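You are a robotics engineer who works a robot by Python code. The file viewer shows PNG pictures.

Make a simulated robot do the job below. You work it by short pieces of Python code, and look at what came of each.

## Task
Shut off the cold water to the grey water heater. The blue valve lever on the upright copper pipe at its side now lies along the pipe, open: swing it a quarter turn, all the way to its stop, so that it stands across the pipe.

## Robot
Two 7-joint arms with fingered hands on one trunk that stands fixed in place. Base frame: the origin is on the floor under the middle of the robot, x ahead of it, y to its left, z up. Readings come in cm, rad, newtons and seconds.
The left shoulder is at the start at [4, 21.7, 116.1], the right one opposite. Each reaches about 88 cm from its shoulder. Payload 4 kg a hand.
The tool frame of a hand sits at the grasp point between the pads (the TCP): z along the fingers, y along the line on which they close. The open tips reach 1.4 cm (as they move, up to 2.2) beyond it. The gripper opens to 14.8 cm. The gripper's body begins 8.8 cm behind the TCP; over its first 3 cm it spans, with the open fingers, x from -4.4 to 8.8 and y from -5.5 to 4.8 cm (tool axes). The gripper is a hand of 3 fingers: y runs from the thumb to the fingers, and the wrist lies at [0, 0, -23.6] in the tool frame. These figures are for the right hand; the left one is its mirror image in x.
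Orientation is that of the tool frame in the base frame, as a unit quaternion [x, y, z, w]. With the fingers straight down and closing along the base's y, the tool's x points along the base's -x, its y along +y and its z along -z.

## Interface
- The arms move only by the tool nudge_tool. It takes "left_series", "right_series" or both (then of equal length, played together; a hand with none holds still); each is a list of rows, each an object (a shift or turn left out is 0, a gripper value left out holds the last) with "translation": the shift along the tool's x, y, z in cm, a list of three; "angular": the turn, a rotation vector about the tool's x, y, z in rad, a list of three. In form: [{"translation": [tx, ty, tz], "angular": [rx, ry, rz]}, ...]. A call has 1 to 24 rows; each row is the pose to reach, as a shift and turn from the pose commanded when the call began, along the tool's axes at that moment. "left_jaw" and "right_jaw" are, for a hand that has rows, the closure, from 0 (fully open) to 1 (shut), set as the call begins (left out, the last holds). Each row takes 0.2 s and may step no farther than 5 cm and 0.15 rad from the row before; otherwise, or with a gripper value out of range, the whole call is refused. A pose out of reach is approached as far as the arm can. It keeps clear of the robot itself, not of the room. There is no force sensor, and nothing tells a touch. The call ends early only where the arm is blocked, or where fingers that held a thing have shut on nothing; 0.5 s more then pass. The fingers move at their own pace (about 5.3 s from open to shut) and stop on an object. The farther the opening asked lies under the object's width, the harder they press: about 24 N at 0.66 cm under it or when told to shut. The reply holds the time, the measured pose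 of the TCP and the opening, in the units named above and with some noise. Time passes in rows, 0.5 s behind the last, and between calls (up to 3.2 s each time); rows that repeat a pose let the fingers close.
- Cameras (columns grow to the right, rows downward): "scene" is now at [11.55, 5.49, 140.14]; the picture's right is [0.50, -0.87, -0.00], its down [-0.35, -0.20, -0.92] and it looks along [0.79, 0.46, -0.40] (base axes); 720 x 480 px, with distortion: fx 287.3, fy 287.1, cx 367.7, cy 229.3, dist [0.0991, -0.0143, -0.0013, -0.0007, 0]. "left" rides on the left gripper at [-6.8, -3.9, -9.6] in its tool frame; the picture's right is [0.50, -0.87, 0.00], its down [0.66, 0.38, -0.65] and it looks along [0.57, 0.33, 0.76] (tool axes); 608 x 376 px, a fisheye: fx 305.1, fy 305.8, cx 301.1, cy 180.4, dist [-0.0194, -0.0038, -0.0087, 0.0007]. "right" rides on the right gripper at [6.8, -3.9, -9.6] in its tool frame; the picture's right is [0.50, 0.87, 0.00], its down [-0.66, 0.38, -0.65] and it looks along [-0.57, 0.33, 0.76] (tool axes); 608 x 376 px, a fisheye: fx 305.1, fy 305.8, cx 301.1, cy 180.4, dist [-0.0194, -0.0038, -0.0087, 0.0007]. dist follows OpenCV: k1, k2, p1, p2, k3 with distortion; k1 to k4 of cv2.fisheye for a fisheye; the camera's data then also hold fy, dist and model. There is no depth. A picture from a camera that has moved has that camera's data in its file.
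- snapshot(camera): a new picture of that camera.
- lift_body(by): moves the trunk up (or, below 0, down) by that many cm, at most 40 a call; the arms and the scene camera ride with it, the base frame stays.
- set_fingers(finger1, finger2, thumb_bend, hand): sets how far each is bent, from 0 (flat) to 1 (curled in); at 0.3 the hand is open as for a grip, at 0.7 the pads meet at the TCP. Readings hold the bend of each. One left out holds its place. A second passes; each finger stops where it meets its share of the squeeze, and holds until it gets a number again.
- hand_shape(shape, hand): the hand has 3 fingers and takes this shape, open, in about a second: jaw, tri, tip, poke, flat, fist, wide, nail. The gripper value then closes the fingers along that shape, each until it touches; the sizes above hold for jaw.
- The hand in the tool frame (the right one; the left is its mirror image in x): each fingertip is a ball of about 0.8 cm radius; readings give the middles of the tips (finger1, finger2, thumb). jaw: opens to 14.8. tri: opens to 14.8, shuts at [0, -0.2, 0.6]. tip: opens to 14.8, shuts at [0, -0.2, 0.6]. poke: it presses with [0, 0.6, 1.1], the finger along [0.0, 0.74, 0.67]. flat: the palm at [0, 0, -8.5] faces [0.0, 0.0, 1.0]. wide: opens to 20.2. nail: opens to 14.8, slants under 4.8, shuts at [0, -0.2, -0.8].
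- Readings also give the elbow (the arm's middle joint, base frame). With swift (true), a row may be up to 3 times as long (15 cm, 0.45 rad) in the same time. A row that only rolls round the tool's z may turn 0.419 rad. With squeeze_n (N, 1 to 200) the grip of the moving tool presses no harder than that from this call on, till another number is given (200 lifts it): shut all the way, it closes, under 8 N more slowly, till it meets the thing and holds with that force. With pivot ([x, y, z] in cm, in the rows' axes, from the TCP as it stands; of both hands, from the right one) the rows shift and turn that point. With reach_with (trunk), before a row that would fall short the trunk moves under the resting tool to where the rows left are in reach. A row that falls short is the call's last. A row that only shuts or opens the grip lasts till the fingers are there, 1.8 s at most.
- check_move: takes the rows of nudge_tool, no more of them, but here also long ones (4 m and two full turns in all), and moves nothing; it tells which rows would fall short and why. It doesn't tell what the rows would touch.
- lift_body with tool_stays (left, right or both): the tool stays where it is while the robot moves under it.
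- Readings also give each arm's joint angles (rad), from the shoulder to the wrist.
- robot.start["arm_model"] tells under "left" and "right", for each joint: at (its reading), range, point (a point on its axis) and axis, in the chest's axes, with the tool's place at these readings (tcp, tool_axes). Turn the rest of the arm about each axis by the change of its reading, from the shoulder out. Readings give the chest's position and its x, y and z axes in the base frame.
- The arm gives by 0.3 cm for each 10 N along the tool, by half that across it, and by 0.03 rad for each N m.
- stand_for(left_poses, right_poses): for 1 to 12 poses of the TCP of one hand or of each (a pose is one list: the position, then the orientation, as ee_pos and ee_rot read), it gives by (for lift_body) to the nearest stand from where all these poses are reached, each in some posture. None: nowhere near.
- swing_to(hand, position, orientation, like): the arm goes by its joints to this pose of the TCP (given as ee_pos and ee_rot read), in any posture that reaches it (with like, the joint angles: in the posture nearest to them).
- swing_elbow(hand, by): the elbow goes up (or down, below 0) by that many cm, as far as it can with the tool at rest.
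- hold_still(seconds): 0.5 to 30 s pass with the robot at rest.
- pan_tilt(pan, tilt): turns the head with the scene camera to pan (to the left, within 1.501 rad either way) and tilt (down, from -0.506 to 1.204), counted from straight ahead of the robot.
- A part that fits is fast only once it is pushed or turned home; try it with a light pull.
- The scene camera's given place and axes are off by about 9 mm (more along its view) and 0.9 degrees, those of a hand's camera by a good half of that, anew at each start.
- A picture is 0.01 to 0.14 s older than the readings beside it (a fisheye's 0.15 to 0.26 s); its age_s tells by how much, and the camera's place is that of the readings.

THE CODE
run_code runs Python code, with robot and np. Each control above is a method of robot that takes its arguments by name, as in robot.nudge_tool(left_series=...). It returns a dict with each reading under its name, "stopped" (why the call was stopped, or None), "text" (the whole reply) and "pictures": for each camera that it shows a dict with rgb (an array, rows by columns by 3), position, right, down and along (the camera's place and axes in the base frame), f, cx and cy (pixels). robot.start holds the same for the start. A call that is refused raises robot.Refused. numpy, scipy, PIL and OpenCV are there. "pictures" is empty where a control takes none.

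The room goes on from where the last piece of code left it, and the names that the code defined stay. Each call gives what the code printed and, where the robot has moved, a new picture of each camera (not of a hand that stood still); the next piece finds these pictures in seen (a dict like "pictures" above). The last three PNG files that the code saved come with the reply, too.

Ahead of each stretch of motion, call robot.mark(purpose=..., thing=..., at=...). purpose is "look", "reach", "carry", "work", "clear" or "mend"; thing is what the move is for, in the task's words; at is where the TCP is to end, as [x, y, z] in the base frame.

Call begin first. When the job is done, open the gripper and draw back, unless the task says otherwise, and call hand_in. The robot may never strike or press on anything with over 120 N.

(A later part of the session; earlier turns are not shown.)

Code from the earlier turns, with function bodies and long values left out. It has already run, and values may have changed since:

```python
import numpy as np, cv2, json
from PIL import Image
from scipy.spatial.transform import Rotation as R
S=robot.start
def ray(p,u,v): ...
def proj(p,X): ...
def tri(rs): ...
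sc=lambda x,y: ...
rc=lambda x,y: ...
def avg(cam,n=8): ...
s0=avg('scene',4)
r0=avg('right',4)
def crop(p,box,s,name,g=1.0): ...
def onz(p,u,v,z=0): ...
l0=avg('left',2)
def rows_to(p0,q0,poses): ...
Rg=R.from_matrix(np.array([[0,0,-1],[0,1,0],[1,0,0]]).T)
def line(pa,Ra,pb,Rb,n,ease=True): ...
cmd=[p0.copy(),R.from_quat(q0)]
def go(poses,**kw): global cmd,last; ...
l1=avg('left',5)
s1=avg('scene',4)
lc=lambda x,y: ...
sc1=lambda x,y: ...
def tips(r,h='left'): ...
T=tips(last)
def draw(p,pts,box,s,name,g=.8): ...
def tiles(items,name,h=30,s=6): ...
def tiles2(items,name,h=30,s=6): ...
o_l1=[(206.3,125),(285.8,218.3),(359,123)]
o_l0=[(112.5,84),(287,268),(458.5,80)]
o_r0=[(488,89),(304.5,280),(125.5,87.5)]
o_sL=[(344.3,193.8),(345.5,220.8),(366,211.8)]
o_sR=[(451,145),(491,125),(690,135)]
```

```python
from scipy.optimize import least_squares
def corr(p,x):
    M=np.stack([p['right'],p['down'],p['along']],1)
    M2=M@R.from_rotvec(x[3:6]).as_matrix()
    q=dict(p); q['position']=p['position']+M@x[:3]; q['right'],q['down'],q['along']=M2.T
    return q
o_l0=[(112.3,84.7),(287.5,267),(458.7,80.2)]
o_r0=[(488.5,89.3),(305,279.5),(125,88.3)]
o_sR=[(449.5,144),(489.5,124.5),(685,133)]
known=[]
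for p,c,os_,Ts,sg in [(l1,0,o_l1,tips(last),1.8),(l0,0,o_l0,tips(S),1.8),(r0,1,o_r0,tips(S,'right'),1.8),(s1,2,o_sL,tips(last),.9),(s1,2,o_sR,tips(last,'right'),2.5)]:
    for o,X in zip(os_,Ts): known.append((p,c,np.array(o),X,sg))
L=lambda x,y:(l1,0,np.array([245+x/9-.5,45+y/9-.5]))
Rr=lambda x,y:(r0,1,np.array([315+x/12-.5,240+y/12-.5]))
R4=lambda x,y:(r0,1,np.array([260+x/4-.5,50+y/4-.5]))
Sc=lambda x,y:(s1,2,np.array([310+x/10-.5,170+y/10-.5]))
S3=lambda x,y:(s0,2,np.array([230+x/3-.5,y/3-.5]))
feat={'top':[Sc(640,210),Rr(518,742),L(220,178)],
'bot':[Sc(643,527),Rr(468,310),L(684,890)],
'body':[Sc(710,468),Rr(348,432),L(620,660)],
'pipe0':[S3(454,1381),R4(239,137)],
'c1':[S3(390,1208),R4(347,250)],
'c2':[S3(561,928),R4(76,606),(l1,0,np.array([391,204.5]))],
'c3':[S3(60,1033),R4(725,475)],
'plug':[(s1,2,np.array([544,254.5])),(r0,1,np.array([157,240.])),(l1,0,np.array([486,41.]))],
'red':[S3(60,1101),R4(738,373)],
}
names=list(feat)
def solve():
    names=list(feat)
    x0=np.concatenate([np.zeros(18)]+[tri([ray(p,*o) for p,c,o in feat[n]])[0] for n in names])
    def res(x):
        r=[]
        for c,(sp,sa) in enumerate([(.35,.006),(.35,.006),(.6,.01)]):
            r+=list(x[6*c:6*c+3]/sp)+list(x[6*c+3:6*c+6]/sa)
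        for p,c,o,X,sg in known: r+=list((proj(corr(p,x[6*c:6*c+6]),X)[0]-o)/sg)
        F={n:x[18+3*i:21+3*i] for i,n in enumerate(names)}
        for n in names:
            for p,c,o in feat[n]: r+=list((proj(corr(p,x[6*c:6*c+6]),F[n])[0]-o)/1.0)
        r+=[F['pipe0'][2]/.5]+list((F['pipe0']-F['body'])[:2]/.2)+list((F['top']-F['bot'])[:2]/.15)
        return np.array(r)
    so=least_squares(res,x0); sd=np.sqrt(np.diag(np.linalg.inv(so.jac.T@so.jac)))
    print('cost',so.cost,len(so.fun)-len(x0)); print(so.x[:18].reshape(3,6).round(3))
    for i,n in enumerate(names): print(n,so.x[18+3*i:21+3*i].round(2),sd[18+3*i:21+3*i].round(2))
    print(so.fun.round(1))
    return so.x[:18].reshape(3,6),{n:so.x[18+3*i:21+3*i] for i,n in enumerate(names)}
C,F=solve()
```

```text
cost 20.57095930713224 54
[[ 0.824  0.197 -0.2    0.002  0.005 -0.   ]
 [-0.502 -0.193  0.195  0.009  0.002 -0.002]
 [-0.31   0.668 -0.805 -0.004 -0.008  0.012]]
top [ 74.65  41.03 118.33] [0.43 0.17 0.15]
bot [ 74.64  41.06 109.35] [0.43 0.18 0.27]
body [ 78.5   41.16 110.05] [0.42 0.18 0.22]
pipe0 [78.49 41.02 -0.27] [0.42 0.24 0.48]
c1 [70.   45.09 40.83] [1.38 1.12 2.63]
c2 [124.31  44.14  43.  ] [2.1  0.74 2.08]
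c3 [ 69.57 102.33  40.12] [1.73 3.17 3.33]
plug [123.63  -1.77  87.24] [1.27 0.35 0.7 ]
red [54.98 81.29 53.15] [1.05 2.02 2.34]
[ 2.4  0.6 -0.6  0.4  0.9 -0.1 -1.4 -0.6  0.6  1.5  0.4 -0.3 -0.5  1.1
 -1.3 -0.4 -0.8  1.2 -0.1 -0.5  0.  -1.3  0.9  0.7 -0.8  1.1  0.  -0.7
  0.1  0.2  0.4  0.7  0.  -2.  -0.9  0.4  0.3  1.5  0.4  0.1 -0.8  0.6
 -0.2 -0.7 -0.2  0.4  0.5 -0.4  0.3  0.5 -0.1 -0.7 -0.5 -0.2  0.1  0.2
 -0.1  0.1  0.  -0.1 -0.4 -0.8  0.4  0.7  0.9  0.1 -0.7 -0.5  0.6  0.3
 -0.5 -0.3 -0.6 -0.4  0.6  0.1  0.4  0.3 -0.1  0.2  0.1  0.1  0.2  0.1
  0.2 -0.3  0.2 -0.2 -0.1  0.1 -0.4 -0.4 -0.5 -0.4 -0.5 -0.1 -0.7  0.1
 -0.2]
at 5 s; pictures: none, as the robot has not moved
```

```python
cmd[0]=np.array([60.82,39.36,117.63])
a=np.array([71.5,41.5,115.7])
robot.mark(purpose='reach',thing='blue valve lever',at=[74.4,41.55,115.7])
go(line(cmd[0],Rg,a,Rg,6));
l2=avg('left',5); s2=avg('scene',4); st2=robot.snapshot(camera='left')
print(st2.keys())
draw(corr(l2,C[0]),np.vstack([F['top'],F['bot'],F['body'],tips(last)]),(150,30,420,270),4,'a.png')
draw(corr(s2,C[2]),np.vstack([F['top'],F['bot'],F['body'],tips(last)]),(310,170,410,250),10,'b.png')
```

```text
None
t: 6.3
left_ee_pos: [71.49, 41.42, 115.73]
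left_ee_rot: [0.001, 0.708, 0.001, 0.706]
left_gripper_width: 5.6
left_shape: jaw
left_bend: [0.55, 0.55, 0.55]
left_fingertips: [[-3.16, 1.76, 0.56], [3.11, 1.82, 0.67], [-0.02, -3.58, 0.57]]
left_joint angles: [1.723, -0.262, 1.785, 1.684, 2.541, 1.677, 2.438]
left_elbow: [39.6, 15.17, 120.96]
right_ee_pos: [37.95, 6.62, 137.77]
right_ee_rot: [0.001, 1.0, -0.001, -0.002]
right_gripper_width: 14.78
right_shape: jaw
right_bend: [0.3, 0.3, 0.3]
right_fingertips: [[7.15, 4.06, 0.59], [-7.1, 4.04, 0.63], [-0.04, -8.31, 0.6]]
right_joint angles: [2.642, -0.209, -2.004, 0.651, -1.667, 2.81, 1.237]
right_elbow: [22.17, -11.53, 146.45]
left joints allow a turn about the tool's z of: [6.109, -1.222]
trunk travel left (down, up): [-33.2, 17.4]
chest position: [0.59, 0.1, 116.05]
chest axes: [[1.0, 0.0, -0.0045], [0.0, 1.0, -0.0013], [0.0045, 0.0013, 1.0]]
head pan, tilt: [0.525, 0.41]
dict_keys(['stopped', 'text', 'taken', 'pictures'])
at 6 s; pictures: scene, left, a.png, b.png
```

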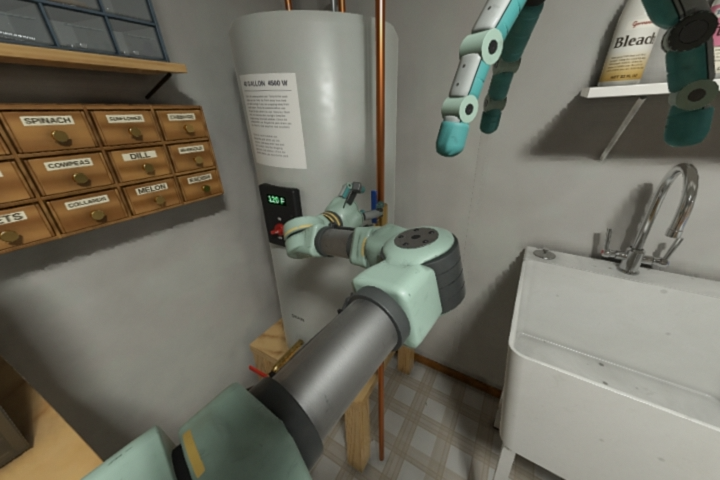

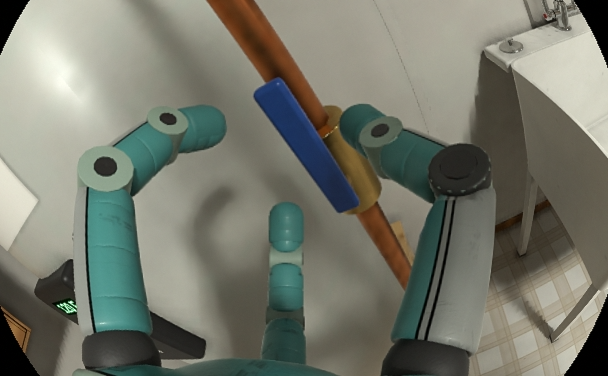

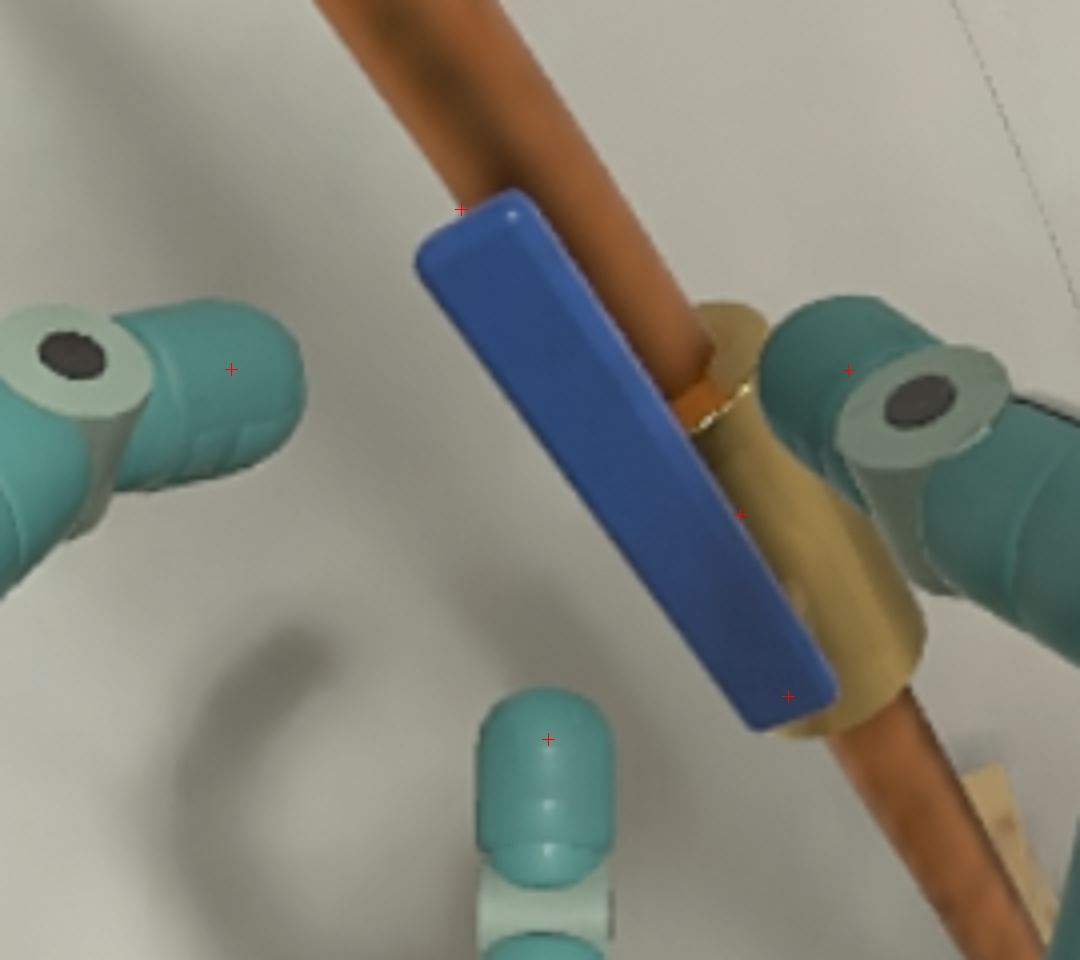

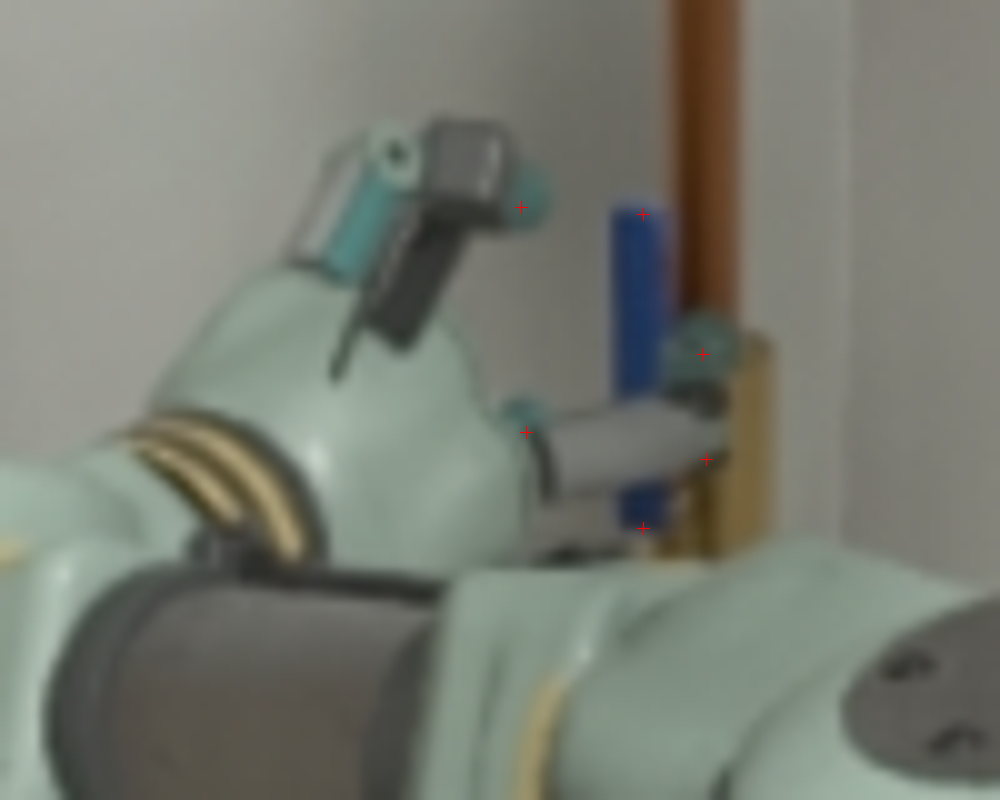

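```python
L2=lambda x,y:(l2,0,np.array([150+x/4-.5,30+y/4-.5]))
feat['top'].append(L2(470,226)); feat['bot'].append(L2(795,708))
C,F=solve()
def bluepts(p,near,s=4):
    u,v=proj(p,near)[0]
    a=cv2.resize(p['rgb'].astype(np.float32),None,fx=s,fy=s,interpolation=cv2.INTER_CUBIC)
    b=(a[...,2]-a[...,1])
    m=((b>14)&(a[...,2]>a[...,0]*1.2)).astype(np.uint8)
    n,lab,stt,cen=cv2.connectedComponentsWithStats(m)
    best=min([i for i in range(1,n) if stt[i,4]>400],key=lambda i:np.hypot(*(cen[i]/s-[u,v])))
    yy,xx=np.nonzero(lab==best)
    return (np.stack([xx,yy],1)+.5)/s-.5
def undist(p,pts):
    return np.array([ray(p,*q)[1] for q in pts])
views=[corr(l1,C[0]),corr(l2,C[0]),corr(r0,C[1]),corr(s1,C[2])]
mid=(F['top']+F['bot'])/2
dirs=np.array([[np.cos(t),np.sin(t)] for t in np.linspace(0,2*np.pi,72,endpoint=False)])
sup=[(bluepts(p,mid)@dirs.T).max(0) for p in views]
import itertools
sph=np.random.RandomState(0).randn(60,3);sph/=np.linalg.norm(sph,axis=1)[:,None]
def boxpts(c,h,rr=.2,Rm=R.identity()):
    co=np.array(list(itertools.product([-1,1],repeat=3)))*(np.array(h)-rr)
    return c+Rm.apply((co[:,None]+rr*sph[None]).reshape(-1,3))
def res(x):
    B=boxpts(x[:3],x[3:6])
    return np.concatenate([w*((proj(p,B)@dirs.T).max(0)-s) for p,s,w in zip(views,sup,[1,1,.6,.6])])
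so=least_squares(res,np.r_[mid,.4,.8,4.5]);print(so.x.round(2),np.sqrt((so.fun.reshape(4,-1)**2).mean(1)))
box=so.x
# stem: seen as a small bright piece to the right of the lever
for p,o in [(views[0],L(703,755)[2]),(views[1],L2(795,598)[2])]:
    oo,d=ray(p,*o)
    for xx in (75.5,76,76.4): print((oo+d*(xx-oo[0])/d[0]).round(2))
```

```text
cost 23.23307733231975 58
[[ 0.783  0.141 -0.201 -0.002  0.008 -0.   ]
 [-0.521 -0.171  0.202  0.011  0.004 -0.003]
 [-0.265  0.607 -0.804 -0.005 -0.009  0.012]]
top [ 74.22  40.92 118.27] [0.28 0.1  0.1 ]
bot [ 74.2   40.94 109.5 ] [0.26 0.1  0.23]
body [ 78.19  41.09 110.11] [0.38 0.16 0.21]
pipe0 [78.17 40.97 -0.24] [0.38 0.23 0.48]
c1 [69.44 44.86 41.41] [1.32 1.09 2.57]
c2 [123.14  43.9   43.68] [1.91 0.66 1.95]
c3 [ 68.79 101.44  40.99] [1.63 3.07 3.23]
plug [123.13  -1.64  87.25] [1.15 0.34 0.67]
red [54.44 80.69 53.81] [0.99 1.96 2.28]
[ 2.2  0.4 -0.6 -0.3  1.4 -0.  -1.5 -0.5  0.6  1.8  0.7 -0.5 -0.4  1.
 -1.3 -0.5 -0.9  1.2 -0.1 -0.3 -0.  -1.3  1.   0.8 -1.   1.2 -0.  -0.9
  0.2  0.4  0.3  0.9 -0.2 -1.8 -0.9  0.2  0.4  1.3  0.5 -0.1 -0.6  0.4
 -0.3 -0.5 -0.2  0.4  0.6 -0.3  0.   0.9  0.2 -1.3  0.2  0.9 -0.4 -0.8
 -0.1  0.1  0.2  0.2  0.3  0.3 -0.1 -0.3 -0.5 -0.8  0.3  0.9  0.9  0.2
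 -0.6 -0.4  0.5  0.5 -0.5 -0.3 -0.5 -0.4  0.6  0.1  0.4  0.2 -0.1  0.1
  0.1  0.1  0.2  0.1  0.1 -0.2  0.1 -0.3 -0.1 -0.  -0.4 -0.3 -0.5 -0.3
 -0.5 -0.1 -0.6  0.2 -0.1]
[ 74.21  40.93 113.93   0.28   0.74   4.45] [0.78185077 0.53570714 0.33717498 0.27518353]
[ 75.5   40.32 110.13]
[ 76.    40.44 109.85]
[ 76.4   40.52 109.62]
[ 75.5   40.38 110.35]
[ 76.    40.5  109.93]
[ 76.4   40.6  109.58]
at 6 s; pictures: none, as the robot has not moved
```

```python
g=np.array([74.05,41.52,115.7])
robot.mark(purpose='reach',thing='blue valve lever',at=g.tolist())
go(line(cmd[0],Rg,g,Rg,3))
go([(g,Rg)],left_jaw=1.0);
l3=avg('left',3)
draw(corr(l3,C[0]),np.vstack([F['top'],F['bot'],tips(last)]),(180,50,450,290),4,'a.png')
```

```text
None
t: 7.5
left_ee_pos: [74.12, 41.57, 115.64]
left_ee_rot: [0.002, 0.708, 0.001, 0.706]
left_gripper_width: 5.6
left_shape: jaw
left_bend: [0.55, 0.55, 0.55]
left_fingertips: [[-3.16, 1.76, 0.56], [3.11, 1.82, 0.67], [-0.02, -3.58, 0.57]]
left_joint angles: [1.778, -0.225, 1.876, 1.574, 2.552, 1.548, 2.419]
left_elbow: [39.54, 16.23, 122.56]
right_ee_pos: [37.95, 6.61, 137.79]
right_ee_rot: [0.001, 1.0, -0.001, -0.002]
right_gripper_width: 14.78
right_shape: jaw
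right_bend: [0.3, 0.3, 0.3]
right_fingertips: [[7.15, 4.06, 0.59], [-7.1, 4.04, 0.63], [-0.04, -8.31, 0.6]]
right_joint angles: [2.646, -0.216, -2.023, 0.637, -1.67, 2.831, 1.208]
right_elbow: [21.6, -11.17, 146.23]
left joints allow a turn about the tool's z of: [5.934, -1.047]
trunk travel left (down, up): [-33.2, 17.4]
chest position: [0.55, 0.14, 115.98]
chest axes: [[1.0, 0.0, -0.0045], [0.0, 1.0, -0.0012], [0.0045, 0.0012, 1.0]]
head pan, tilt: [0.525, 0.41]
None
t: 10.6
left_ee_pos: [74.08, 41.64, 115.75]
left_ee_rot: [0.002, 0.708, 0.001, 0.706]
left_gripper_width: 1.66
left_shape: jaw
left_bend: [0.71, 0.7, 0.63]
left_fingertips: [[-0.39, 0.63, 0.53], [0.65, 0.63, 0.25], [0.02, -1.87, 0.5]]
left_joint angles: [1.778, -0.225, 1.876, 1.571, 2.553, 1.543, 2.421]
left_elbow: [39.54, 16.23, 122.56]
right_ee_pos: [37.87, 6.58, 137.79]
right_ee_rot: [0.0, 1.0, -0.001, -0.002]
right_gripper_width: 14.78
right_shape: jaw
right_bend: [0.3, 0.3, 0.3]
right_fingertips: [[7.15, 4.06, 0.59], [-7.1, 4.04, 0.63], [-0.04, -8.31, 0.6]]
right_joint angles: [2.646, -0.215, -2.021, 0.639, -1.67, 2.829, 1.21]
right_elbow: [21.6, -11.17, 146.23]
left joints allow a turn about the tool's z of: [5.934, -1.047]
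trunk travel left (down, up): [-33.2, 17.4]
chest position: [0.56, 0.33, 116.01]
chest axes: [[1.0, -0.0001, -0.0048], [0.0, 1.0, -0.0019], [0.0048, 0.0019, 1.0]]
head pan, tilt: [0.525, 0.41]
at 11 s; pictures: scene, left, a.png
```

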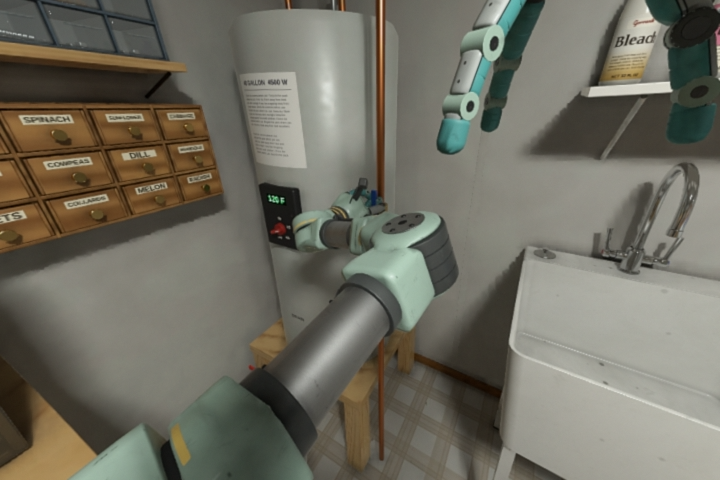

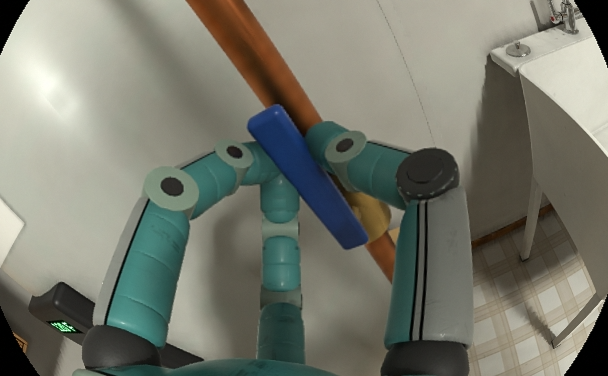

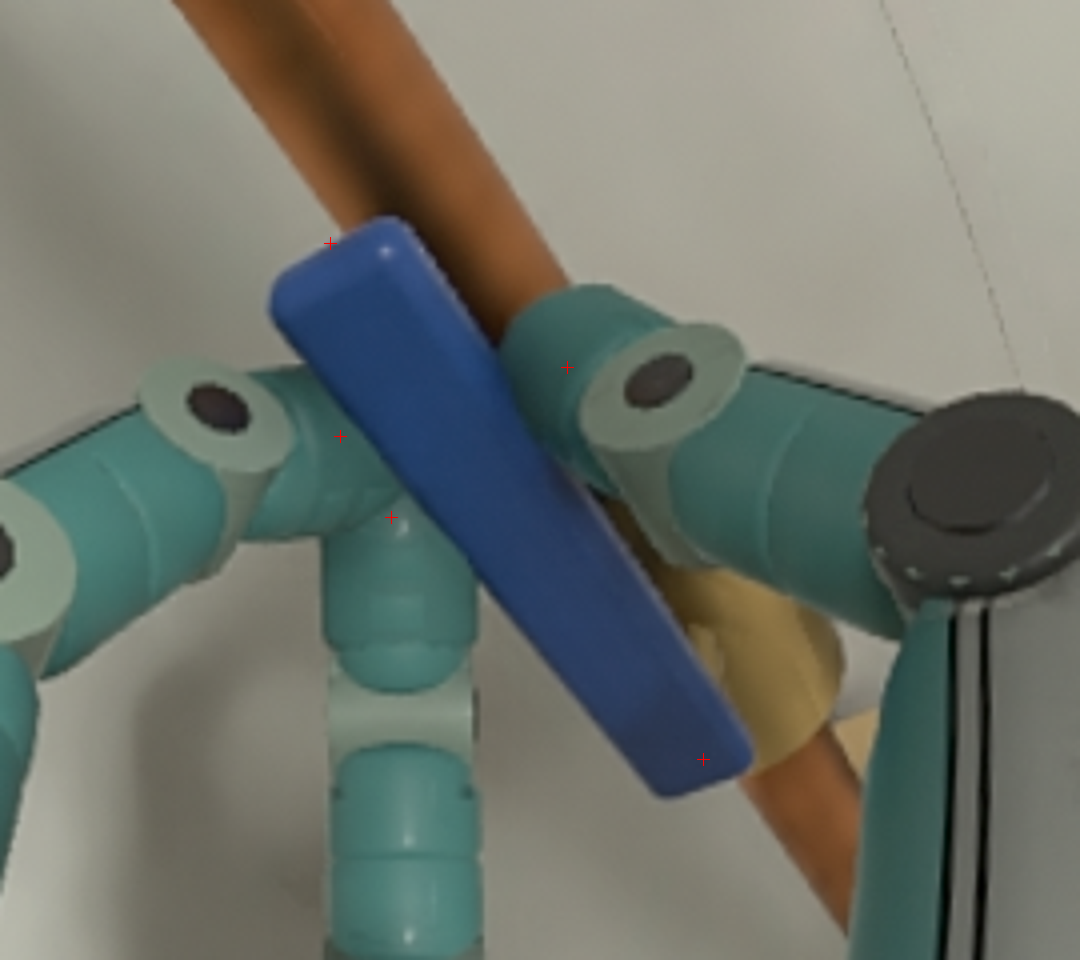

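```python
piv=np.array([74.05,40.95,110.05])
def arc(a):
    rr=R.from_rotvec([a,0,0]); return (piv+rr.apply(g-piv),rr*Rg)
print(robot.check_move(left_series=rows_to(cmd[0],cmd[1].as_quat(),[arc(a) for a in np.linspace(.1,1.65,14)]))['text'])
robot.mark(purpose='work',thing='blue valve lever',at=arc(np.pi/2)[0].tolist())
go([arc(a) for a in (.04,.09,.14)])
l4=avg('left',3)
def lever(a): return piv+R.from_rotvec([a,0,0]).apply(np.vstack([F['top'],F['bot']])-piv)
draw(corr(l4,C[0]),np.vstack([lever(0),lever(.14)]),(180,50,450,290),4,'a.png')
print(cmd[0],cmd[1].as_quat())
```

```text
every row is in reach
left fingertips at the last pose, as now bent (base frame): [[74.6, 35.0, 110.8], [74.4, 36.0, 110.9], [74.6, 35.5, 108.3]]
None
t: 11.6
left_ee_pos: [74.24, 41.45, 115.94]
left_ee_rot: [0.043, 0.706, 0.05, 0.705]
left_gripper_width: 1.62
left_shape: jaw
left_bend: [0.71, 0.7, 0.63]
left_fingertips: [[-0.21, 0.8, 0.54], [0.78, 0.65, 0.36], [-0.01, -1.74, 0.37]]
left_joint angles: [1.754, -0.248, 1.834, 1.583, 2.581, 1.538, 2.33]
left_elbow: [39.67, 15.54, 121.81]
right_ee_pos: [37.89, 6.87, 137.79]
right_ee_rot: [0.0, 1.0, -0.002, -0.001]
right_gripper_width: 14.78
right_shape: jaw
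right_bend: [0.3, 0.3, 0.3]
right_fingertips: [[7.15, 4.06, 0.59], [-7.1, 4.04, 0.63], [-0.04, -8.31, 0.6]]
right_joint angles: [2.648, -0.211, -2.019, 0.644, -1.669, 2.826, 1.215]
right_elbow: [21.79, -11.68, 146.37]
left joints allow a turn about the tool's z of: [5.934, -1.222]
trunk travel left (down, up): [-33.2, 17.4]
chest position: [0.58, 0.29, 115.93]
chest axes: [[1.0, 0.0006, -0.0052], [-0.0006, 1.0, -0.0034], [0.0052, 0.0034, 1.0]]
head pan, tilt: [0.525, 0.41]
[ 74.05        40.72600452 115.72425995] [0.04945706 0.70537508 0.04945706 0.70537508]
at 12 s; pictures: scene, left, a.png
```

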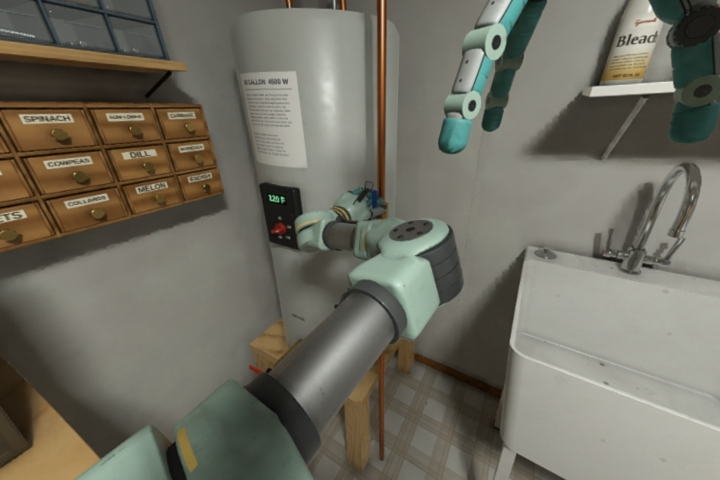

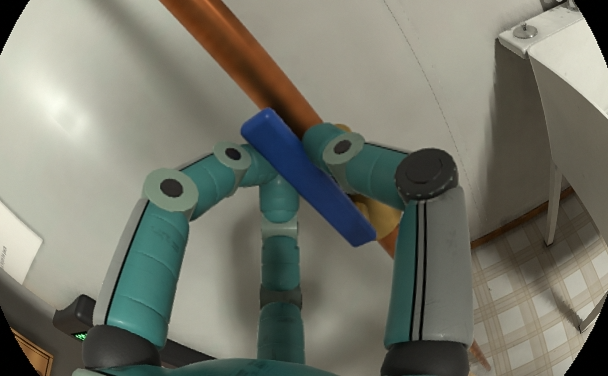

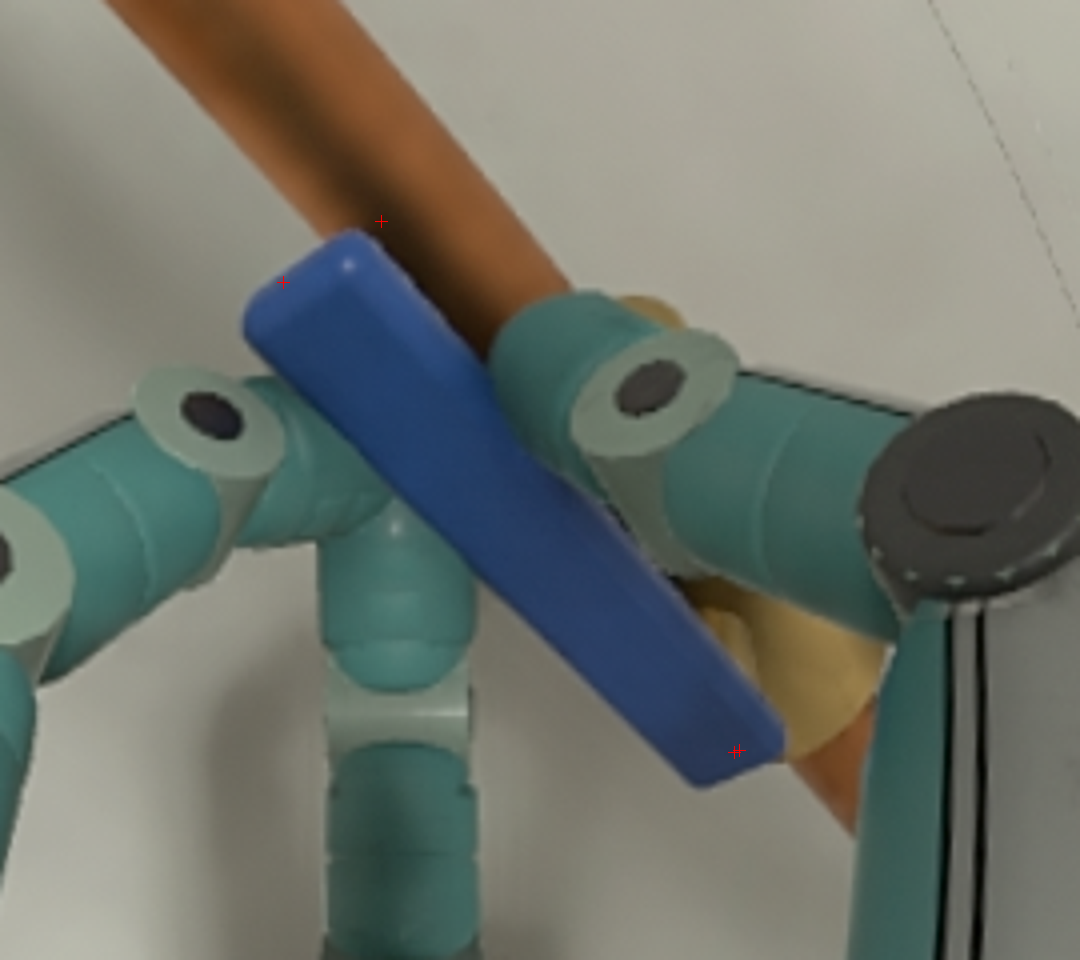

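```python
print(robot.check_move(left_series=rows_to(cmd[0],cmd[1].as_quat(),[arc(a) for a in np.linspace(.05,-1.65,18)]))['text'])
robot.mark(purpose='work',thing='blue valve lever',at=arc(-np.pi/2)[0].tolist())
go([arc(a) for a in (.07,0,-.06,-.12,-.16)])
l5=avg('left',3)
draw(corr(l5,C[0]),np.vstack([lever(0),lever(-.16)]),(180,50,450,290),4,'a.png')
print(cmd[0],cmd[1].as_quat())
```

```text
left hand would fall short: row 14, 15, 16, 17, 18 (row 14: joint 3, 7 at its end (1 is at the shoulder); short by 0.4 cm and 0.087 rad; another posture of the arm reaches the last pose; with reach_with the robot looks for a place from which the rows are in reach)
left fingertips at the last pose, as now bent (base frame): [[74.6, 46.7, 108.3], [74.5, 45.7, 108.5], [74.5, 46.7, 110.9]]
None
t: 13.2
left_ee_pos: [74.03, 42.1, 115.54]
left_ee_rot: [-0.053, 0.705, -0.058, 0.705]
left_gripper_width: 1.72
left_shape: jaw
left_bend: [0.71, 0.71, 0.62]
left_fingertips: [[-0.44, 0.42, 0.58], [0.5, 0.51, 0.26], [-0.03, -2.13, 0.52]]
left_joint angles: [1.847, -0.176, 1.997, 1.555, 2.506, 1.539, 2.471]
left_elbow: [39.34, 17.69, 125.14]
right_ee_pos: [37.88, 6.63, 137.68]
right_ee_rot: [0.0, 1.0, -0.001, -0.001]
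right_gripper_width: 14.78
right_shape: jaw
right_bend: [0.3, 0.3, 0.3]
right_fingertips: [[7.15, 4.06, 0.59], [-7.1, 4.04, 0.63], [-0.04, -8.31, 0.6]]
right_joint angles: [2.646, -0.22, -2.026, 0.634, -1.67, 2.833, 1.204]
right_elbow: [21.72, -11.13, 146.31]
left joints allow a turn about the tool's z of: [6.109, -0.873]
trunk travel left (down, up): [-33.2, 17.4]
chest position: [0.61, -0.11, 115.97]
chest axes: [[1.0, -0.0002, -0.0047], [0.0002, 1.0, -0.0004], [0.0047, 0.0004, 1.0]]
head pan, tilt: [0.525, 0.41]
[ 74.05        42.41286742 115.53702277] [-0.05650822  0.70484525 -0.05650822  0.70484525]
at 13 s; pictures: scene, left, a.png
```

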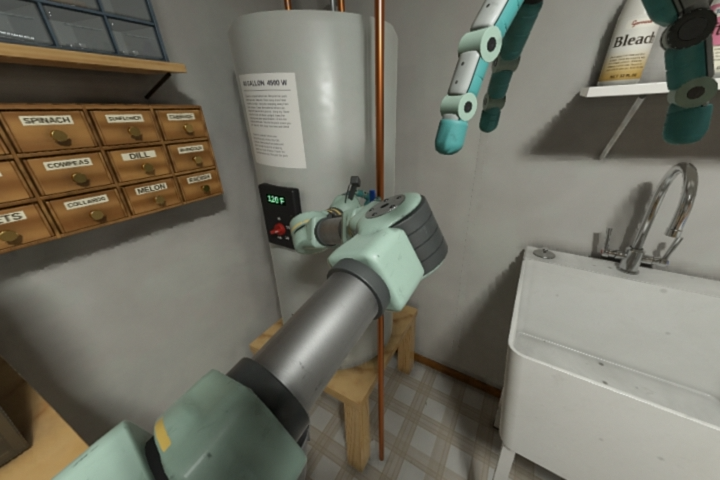

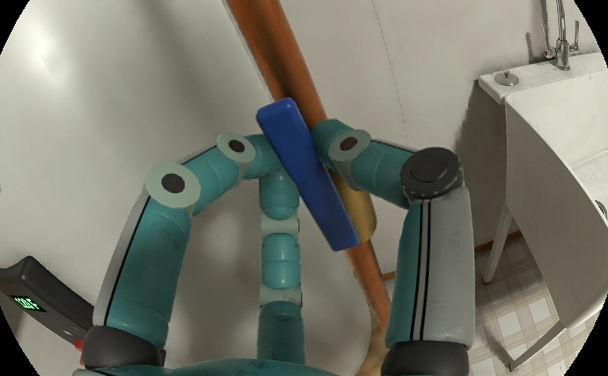

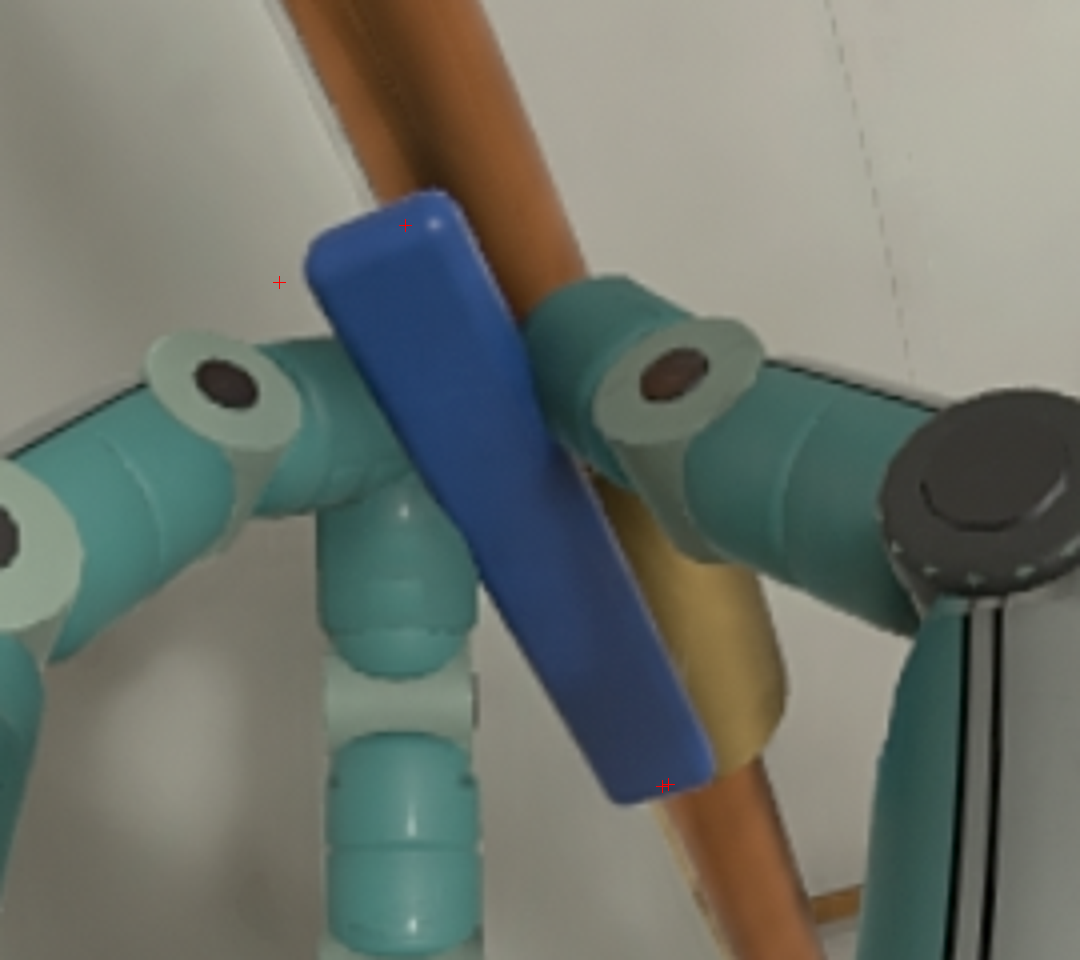

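```python
def fitang(p,a0=0,free=True):
    pc=corr(p,C[0]); c0=lever(a0).mean(0)
    s=(bluepts(pc,c0)@dirs.T).max(0)
    def res(x):
        rr=R.from_rotvec([x[0],0,0])
        B=piv+rr.apply(boxpts(box[:3],box[3:6])-piv)+x[1:4]
        return np.r_[(proj(pc,B)@dirs.T).max(0)-s,x[1:4]/(.2 if free else .001)]
    so=least_squares(res,[a0,0,0,0],loss='soft_l1')
    return so.x.round(3),round(float(np.sqrt((so.fun**2).mean())),2)
for n,p in [('l1',l1),('l2',l2),('l3',l3),('l4',l4),('l5',l5)]: print(n,fitang(p),fitang(p,free=False))
def rect(p,xp,name=None,s=50):
    pc=corr(p,C[0])
    ys=np.arange(51,31,-1/s);zs=np.arange(123,104,-1/s)
    Y,Z=np.meshgrid(ys,zs)
    uv=proj(pc,np.stack([np.full(Y.size,xp),Y.ravel(),Z.ravel()],1)).reshape(*Y.shape,2).astype(np.float32)
    im=cv2.remap(p['rgb'],uv[...,0],uv[...,1],cv2.INTER_CUBIC)
    cv2.line(im,(int((51-piv[1])*s),0),(int((51-piv[1])*s),im.shape[0]),(255,0,0),1)
    cv2.line(im,(0,int((123-piv[2])*s)),(im.shape[1],int((123-piv[2])*s)),(255,0,0),1)
    if name: Image.fromarray(im).save(name)
    return im
Image.fromarray(np.hstack([rect(p,74.2)[:,320:680] for p in (l2,l3,l4,l5)])).save('a.png')
```

```text
l1 (array([-0.001, -0.29 , -0.109,  0.18 ]), 0.27) (array([ 0.002,  0.   , -0.   ,  0.   ]), 0.76)
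l2 (array([-0.002,  0.06 ,  0.018, -0.059]), 0.23) (array([-0.002, -0.   ,  0.   , -0.   ]), 0.5)
l3 (array([ 0.   , -0.084,  0.039, -0.132]), 0.41) (array([-0.008, -0.001,  0.   , -0.001]), 2.43)
l4 (array([ 0.028, -0.084,  0.028, -0.05 ]), 0.35) (array([ 0.021, -0.   ,  0.   , -0.001]), 1.38)
l5 (array([-0.036,  0.049, -0.037,  0.056]), 0.34) (array([-0.03 ,  0.   , -0.   ,  0.001]), 1.21)
at 13 s; pictures: a.png
```

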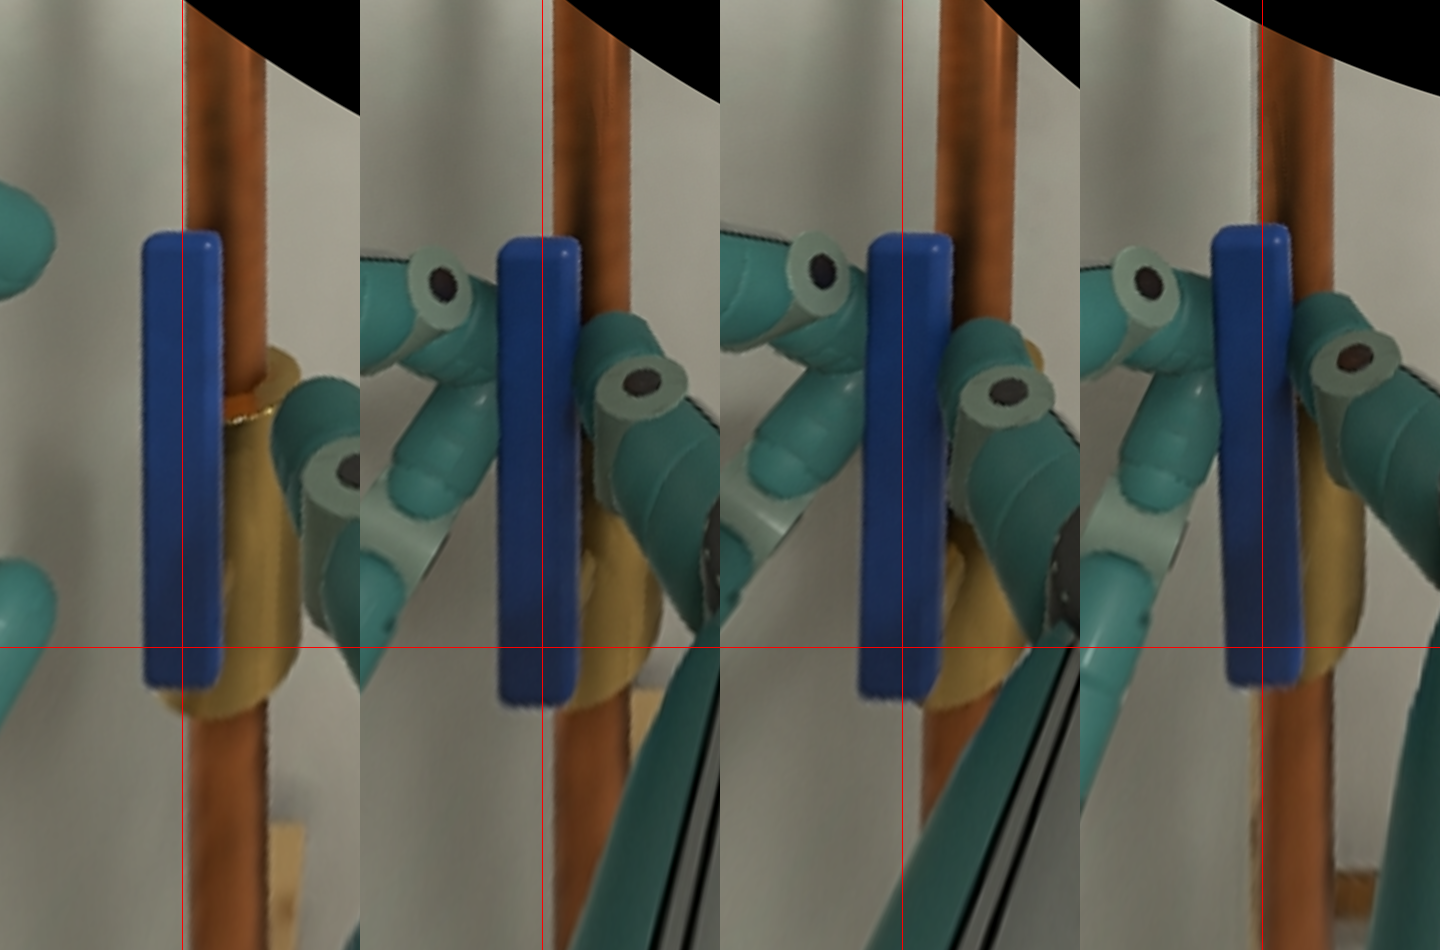

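```python
M=S['arm_model']['left']
def fk(q,chest,axes):
    Rm=np.eye(3);t=np.zeros(3);pts=[]
    for i in range(7):
        p=np.array(M['point'][i]);pts.append(Rm@p+t)
        r=R.from_rotvec(np.array(M['axis'][i])*(q[i]-M['at'][i])).as_matrix()
        t=Rm@(p-r@p)+t;Rm=Rm@r
    A=np.array(axes).T
    return A@(Rm@M['tcp']+t)+chest,A@Rm@np.array(M['tool_axes']).T,(A@np.array(pts).T).T+chest
q=np.array(last['left_joint angles']);ch=np.array(last['chest position']);ax=last['chest axes']
print(fk(q,ch,ax)[0],R.from_matrix(fk(q,ch,ax)[1]).as_quat())
lo,hi=np.array(M['range']).T
def ik(q0,p,Rt,dz=0):
    def res(x):
        a,b,_=fk(x,ch+[0,0,dz],ax)
        return np.r_[a-p,30*(R.from_matrix(b)*Rt.inv()).as_rotvec(),.2*(x-q0)]
    so=least_squares(res,np.clip(q0,lo+.031,hi-.031),bounds=(lo+.03,hi-.03))
    return so.x,np.linalg.norm(so.fun[:6])
for dz in (-20,-10,0,10,17):
    qq=q.copy();ok=None
    for a in np.linspace(-.16,-1.8,18):
        qq,e=ik(qq,*arc(a),dz)
        if e<.05: ok=(round(a,2),qq.round(2),fk(qq,ch+[0,0,dz],ax)[2][3].round(0))
    print(dz,ok)
def arc2(a,b):
    return (arc(a)[0],R.from_rotvec([b,0,0])*Rg)
for bend in (-1.0,-1.1,-1.2):
    print(bend,robot.check_move(left_series=rows_to(cmd[0],cmd[1].as_quat(),[arc2(a,b) for a,b in zip(np.linspace(-.16,-1.75,18)[1:],np.linspace(-.16,bend,18)[1:])]))['text'])
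```

```text
[ 73.79540108  41.72502983 116.01956448] [-0.05192679  0.70358083 -0.05638548  0.7064689 ]
-20 (np.float64(-0.55), array([2.39, 0.07, 2.39, 1.31, 2.09, 0.99, 2.97]), array([ 31.,  26., 121.]))
-10 (np.float64(-0.93), array([2.27, 0.17, 2.52, 1.43, 2.22, 1.16, 2.97]), array([ 33.,  29., 127.]))
0 (np.float64(-1.03), array([2.01, 0.13, 2.44, 1.44, 2.34, 1.41, 2.97]), array([ 38.,  28., 129.]))
10 (np.float64(-1.12), array([1.77, 0.15, 2.47, 1.34, 2.44, 1.52, 2.97]), array([ 40.,  29., 131.]))
17 (np.float64(-1.12), array([1.58, 0.15, 2.46, 1.2 , 2.56, 1.54, 2.97]), array([ 40.,  29., 131.]))
-1.0 every row is in reach
left fingertips at the last pose, as now bent (base frame): [[74.7, 47.1, 108.5], [74.4, 46.3, 107.8], [74.6, 45.3, 110.3]]
-1.1 every row is in reach
left fingertips at the last pose, as now bent (base frame): [[74.7, 47.1, 108.4], [74.4, 46.2, 107.9], [74.6, 45.5, 110.4]]
-1.2 every row is in reach
left fingertips at the last pose, as now bent (base frame): [[74.7, 47.1, 108.3], [74.4, 46.2, 107.9], [74.6, 45.7, 110.5]]
at 13 s; pictures: scene
```

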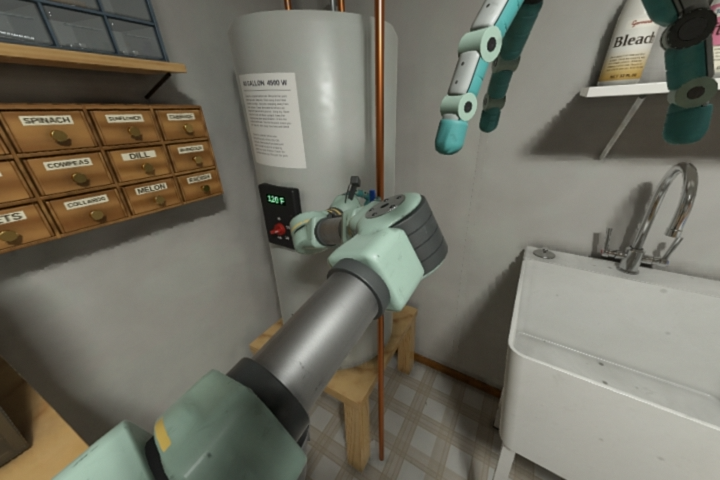

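```python
off=np.array([0,-.57,0])   # pinch middle in the tool frame
def arc3(a,b,rad=5.65):
    Rh=R.from_rotvec([b,0,0])*Rg
    return (piv+R.from_rotvec([a,0,0]).apply([0,0,rad])-Rh.apply(off),Rh)
roll=lambda a: float(np.interp(-a,[.16,1.75],[-.16,-1.12]))
robot.mark(purpose='work',thing='blue valve lever',at=arc3(-1.7,roll(-1.7))[0].tolist())
go([arc3(a,roll(a)) for a in (-.21,-.27,-.33)])
l6=avg('left',3)
print(cmd[0],fitang(l6,-.2)); rect(l6,74.2,'a.png');
```

```text
None
t: 14.5
left_ee_pos: [74.04, 42.9, 115.42]
left_ee_rot: [-0.088, 0.701, -0.096, 0.701]
left_gripper_width: 1.72
left_shape: jaw
left_bend: [0.71, 0.71, 0.62]
left_fingertips: [[-0.44, 0.42, 0.58], [0.5, 0.51, 0.26], [-0.03, -2.13, 0.52]]
left_joint angles: [1.864, -0.141, 2.032, 1.532, 2.482, 1.541, 2.545]
left_elbow: [39.2, 18.97, 125.18]
right_ee_pos: [37.84, 6.45, 137.86]
right_ee_rot: [0.0, 1.0, 0.001, -0.001]
right_gripper_width: 14.78
right_shape: jaw
right_bend: [0.3, 0.3, 0.3]
right_fingertips: [[7.15, 4.06, 0.59], [-7.1, 4.04, 0.63], [-0.04, -8.31, 0.6]]
right_joint angles: [2.646, -0.218, -2.023, 0.637, -1.67, 2.829, 1.21]
right_elbow: [22.07, -11.1, 146.18]
left joints allow a turn about the tool's z of: [6.283, -0.873]
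trunk travel left (down, up): [-33.2, 17.4]
chest position: [0.58, -0.12, 115.97]
chest axes: [[1.0, -0.0001, -0.0045], [0.0001, 1.0, -0.0002], [0.0045, 0.0002, 1.0]]
head pan, tilt: [0.525, 0.41]
[ 74.05        43.3312964  115.24714878] (array([-0.188, -0.004, -0.034, -0.064]), 0.26)
at 15 s; pictures: scene, left, a.png
```

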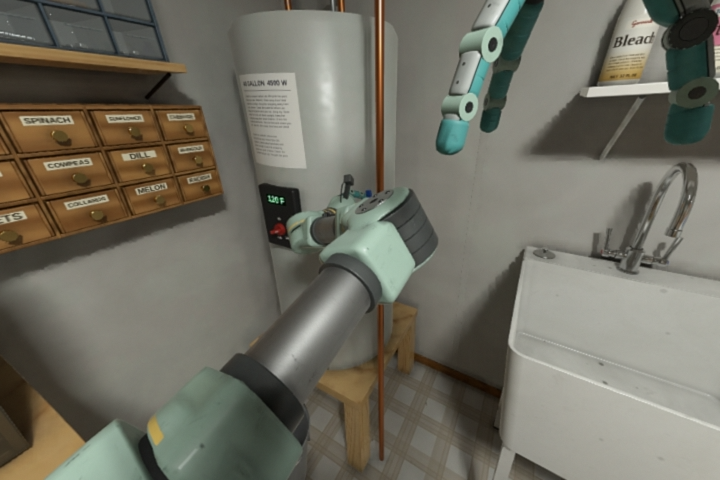

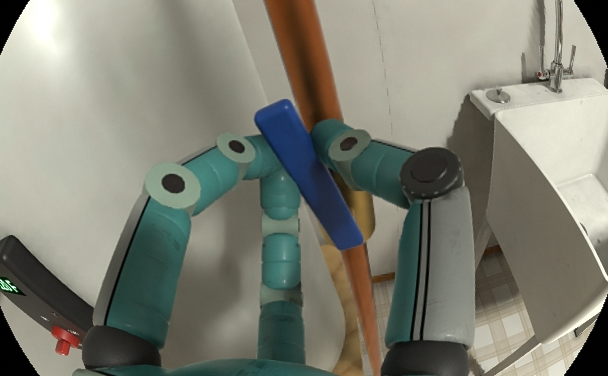

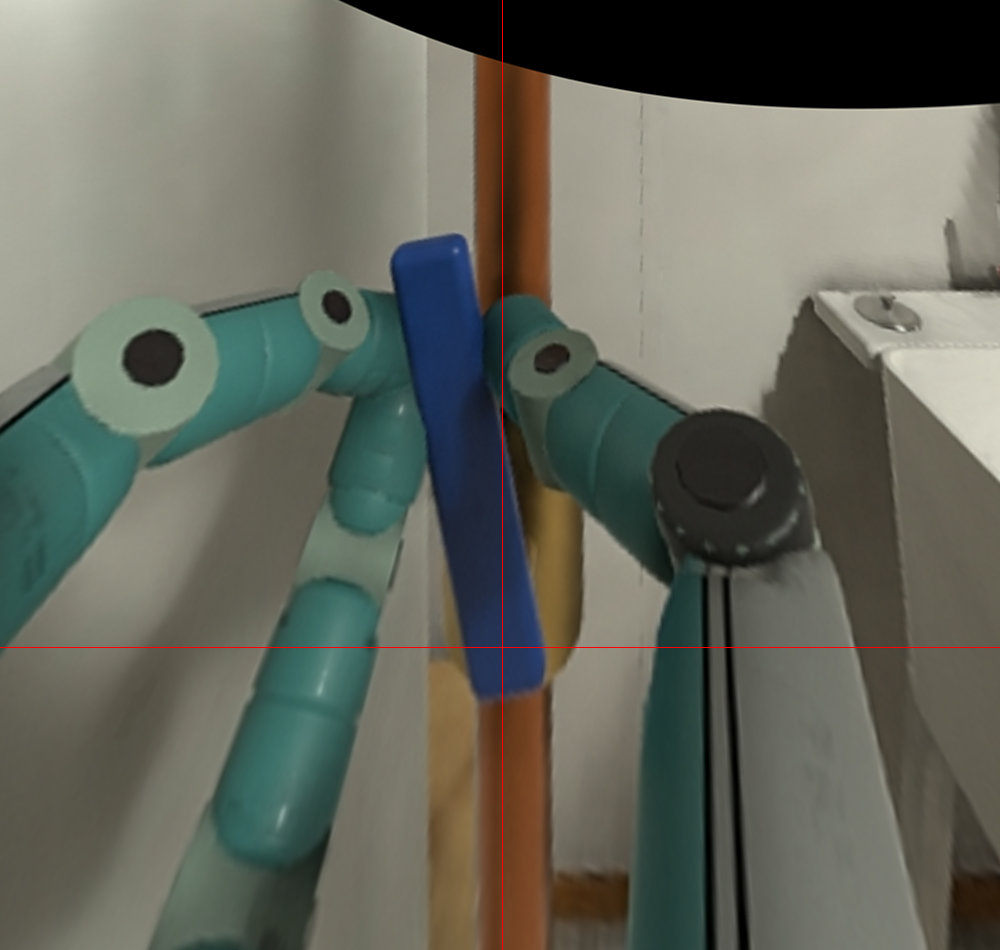

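```python
path=[arc3(a,roll(a)) for a in np.linspace(-.33,-1.6,15)[1:]]
print(robot.check_move(left_series=rows_to(cmd[0],cmd[1].as_quat(),path))['text'])
go(path)
l7=avg('left',3)
print(cmd[0],fitang(l7,-1.45)); rect(l7,74.2,'a.png');
```

```text
every row is in reach
left fingertips at the last pose, as now bent (base frame): [[74.7, 47.6, 109.4], [74.4, 46.8, 108.8], [74.6, 45.8, 111.2]]
None
t: 17.8
left_ee_pos: [74.26, 47.09, 110.32]
left_ee_rot: [-0.348, 0.607, -0.354, 0.621]
left_gripper_width: 1.65
left_shape: jaw
left_bend: [0.72, 0.71, 0.62]
left_fingertips: [[-0.14, 0.62, 0.49], [0.79, 0.18, 0.27], [-0.04, -2.26, 0.61]]
left_joint angles: [1.913, 0.094, 2.358, 1.421, 2.405, 1.503, 3.005]
left_elbow: [38.84, 27.32, 126.12]
right_ee_pos: [37.77, 6.8, 137.84]
right_ee_rot: [0.0, 1.0, 0.0, -0.001]
right_gripper_width: 14.78
right_shape: jaw
right_bend: [0.3, 0.3, 0.3]
right_fingertips: [[7.15, 4.06, 0.59], [-7.1, 4.04, 0.63], [-0.04, -8.31, 0.6]]
right_joint angles: [2.639, -0.208, -2.0, 0.654, -1.665, 2.805, 1.244]
right_elbow: [22.1, -11.46, 146.52]
left joints allow a turn about the tool's z of: [6.283, 0.0]
trunk travel left (down, up): [-33.2, 17.4]
chest position: [0.48, 0.23, 115.95]
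chest axes: [[1.0, 0.0002, -0.0035], [-0.0002, 1.0, -0.002], [0.0035, 0.002, 1.0]]
head pan, tilt: [0.525, 0.41]
[ 74.05        46.89131415 109.39652846] (array([-1.374, -0.128, -0.042, -0.118]), 0.36)
at 18 s; pictures: scene, left, a.png
```

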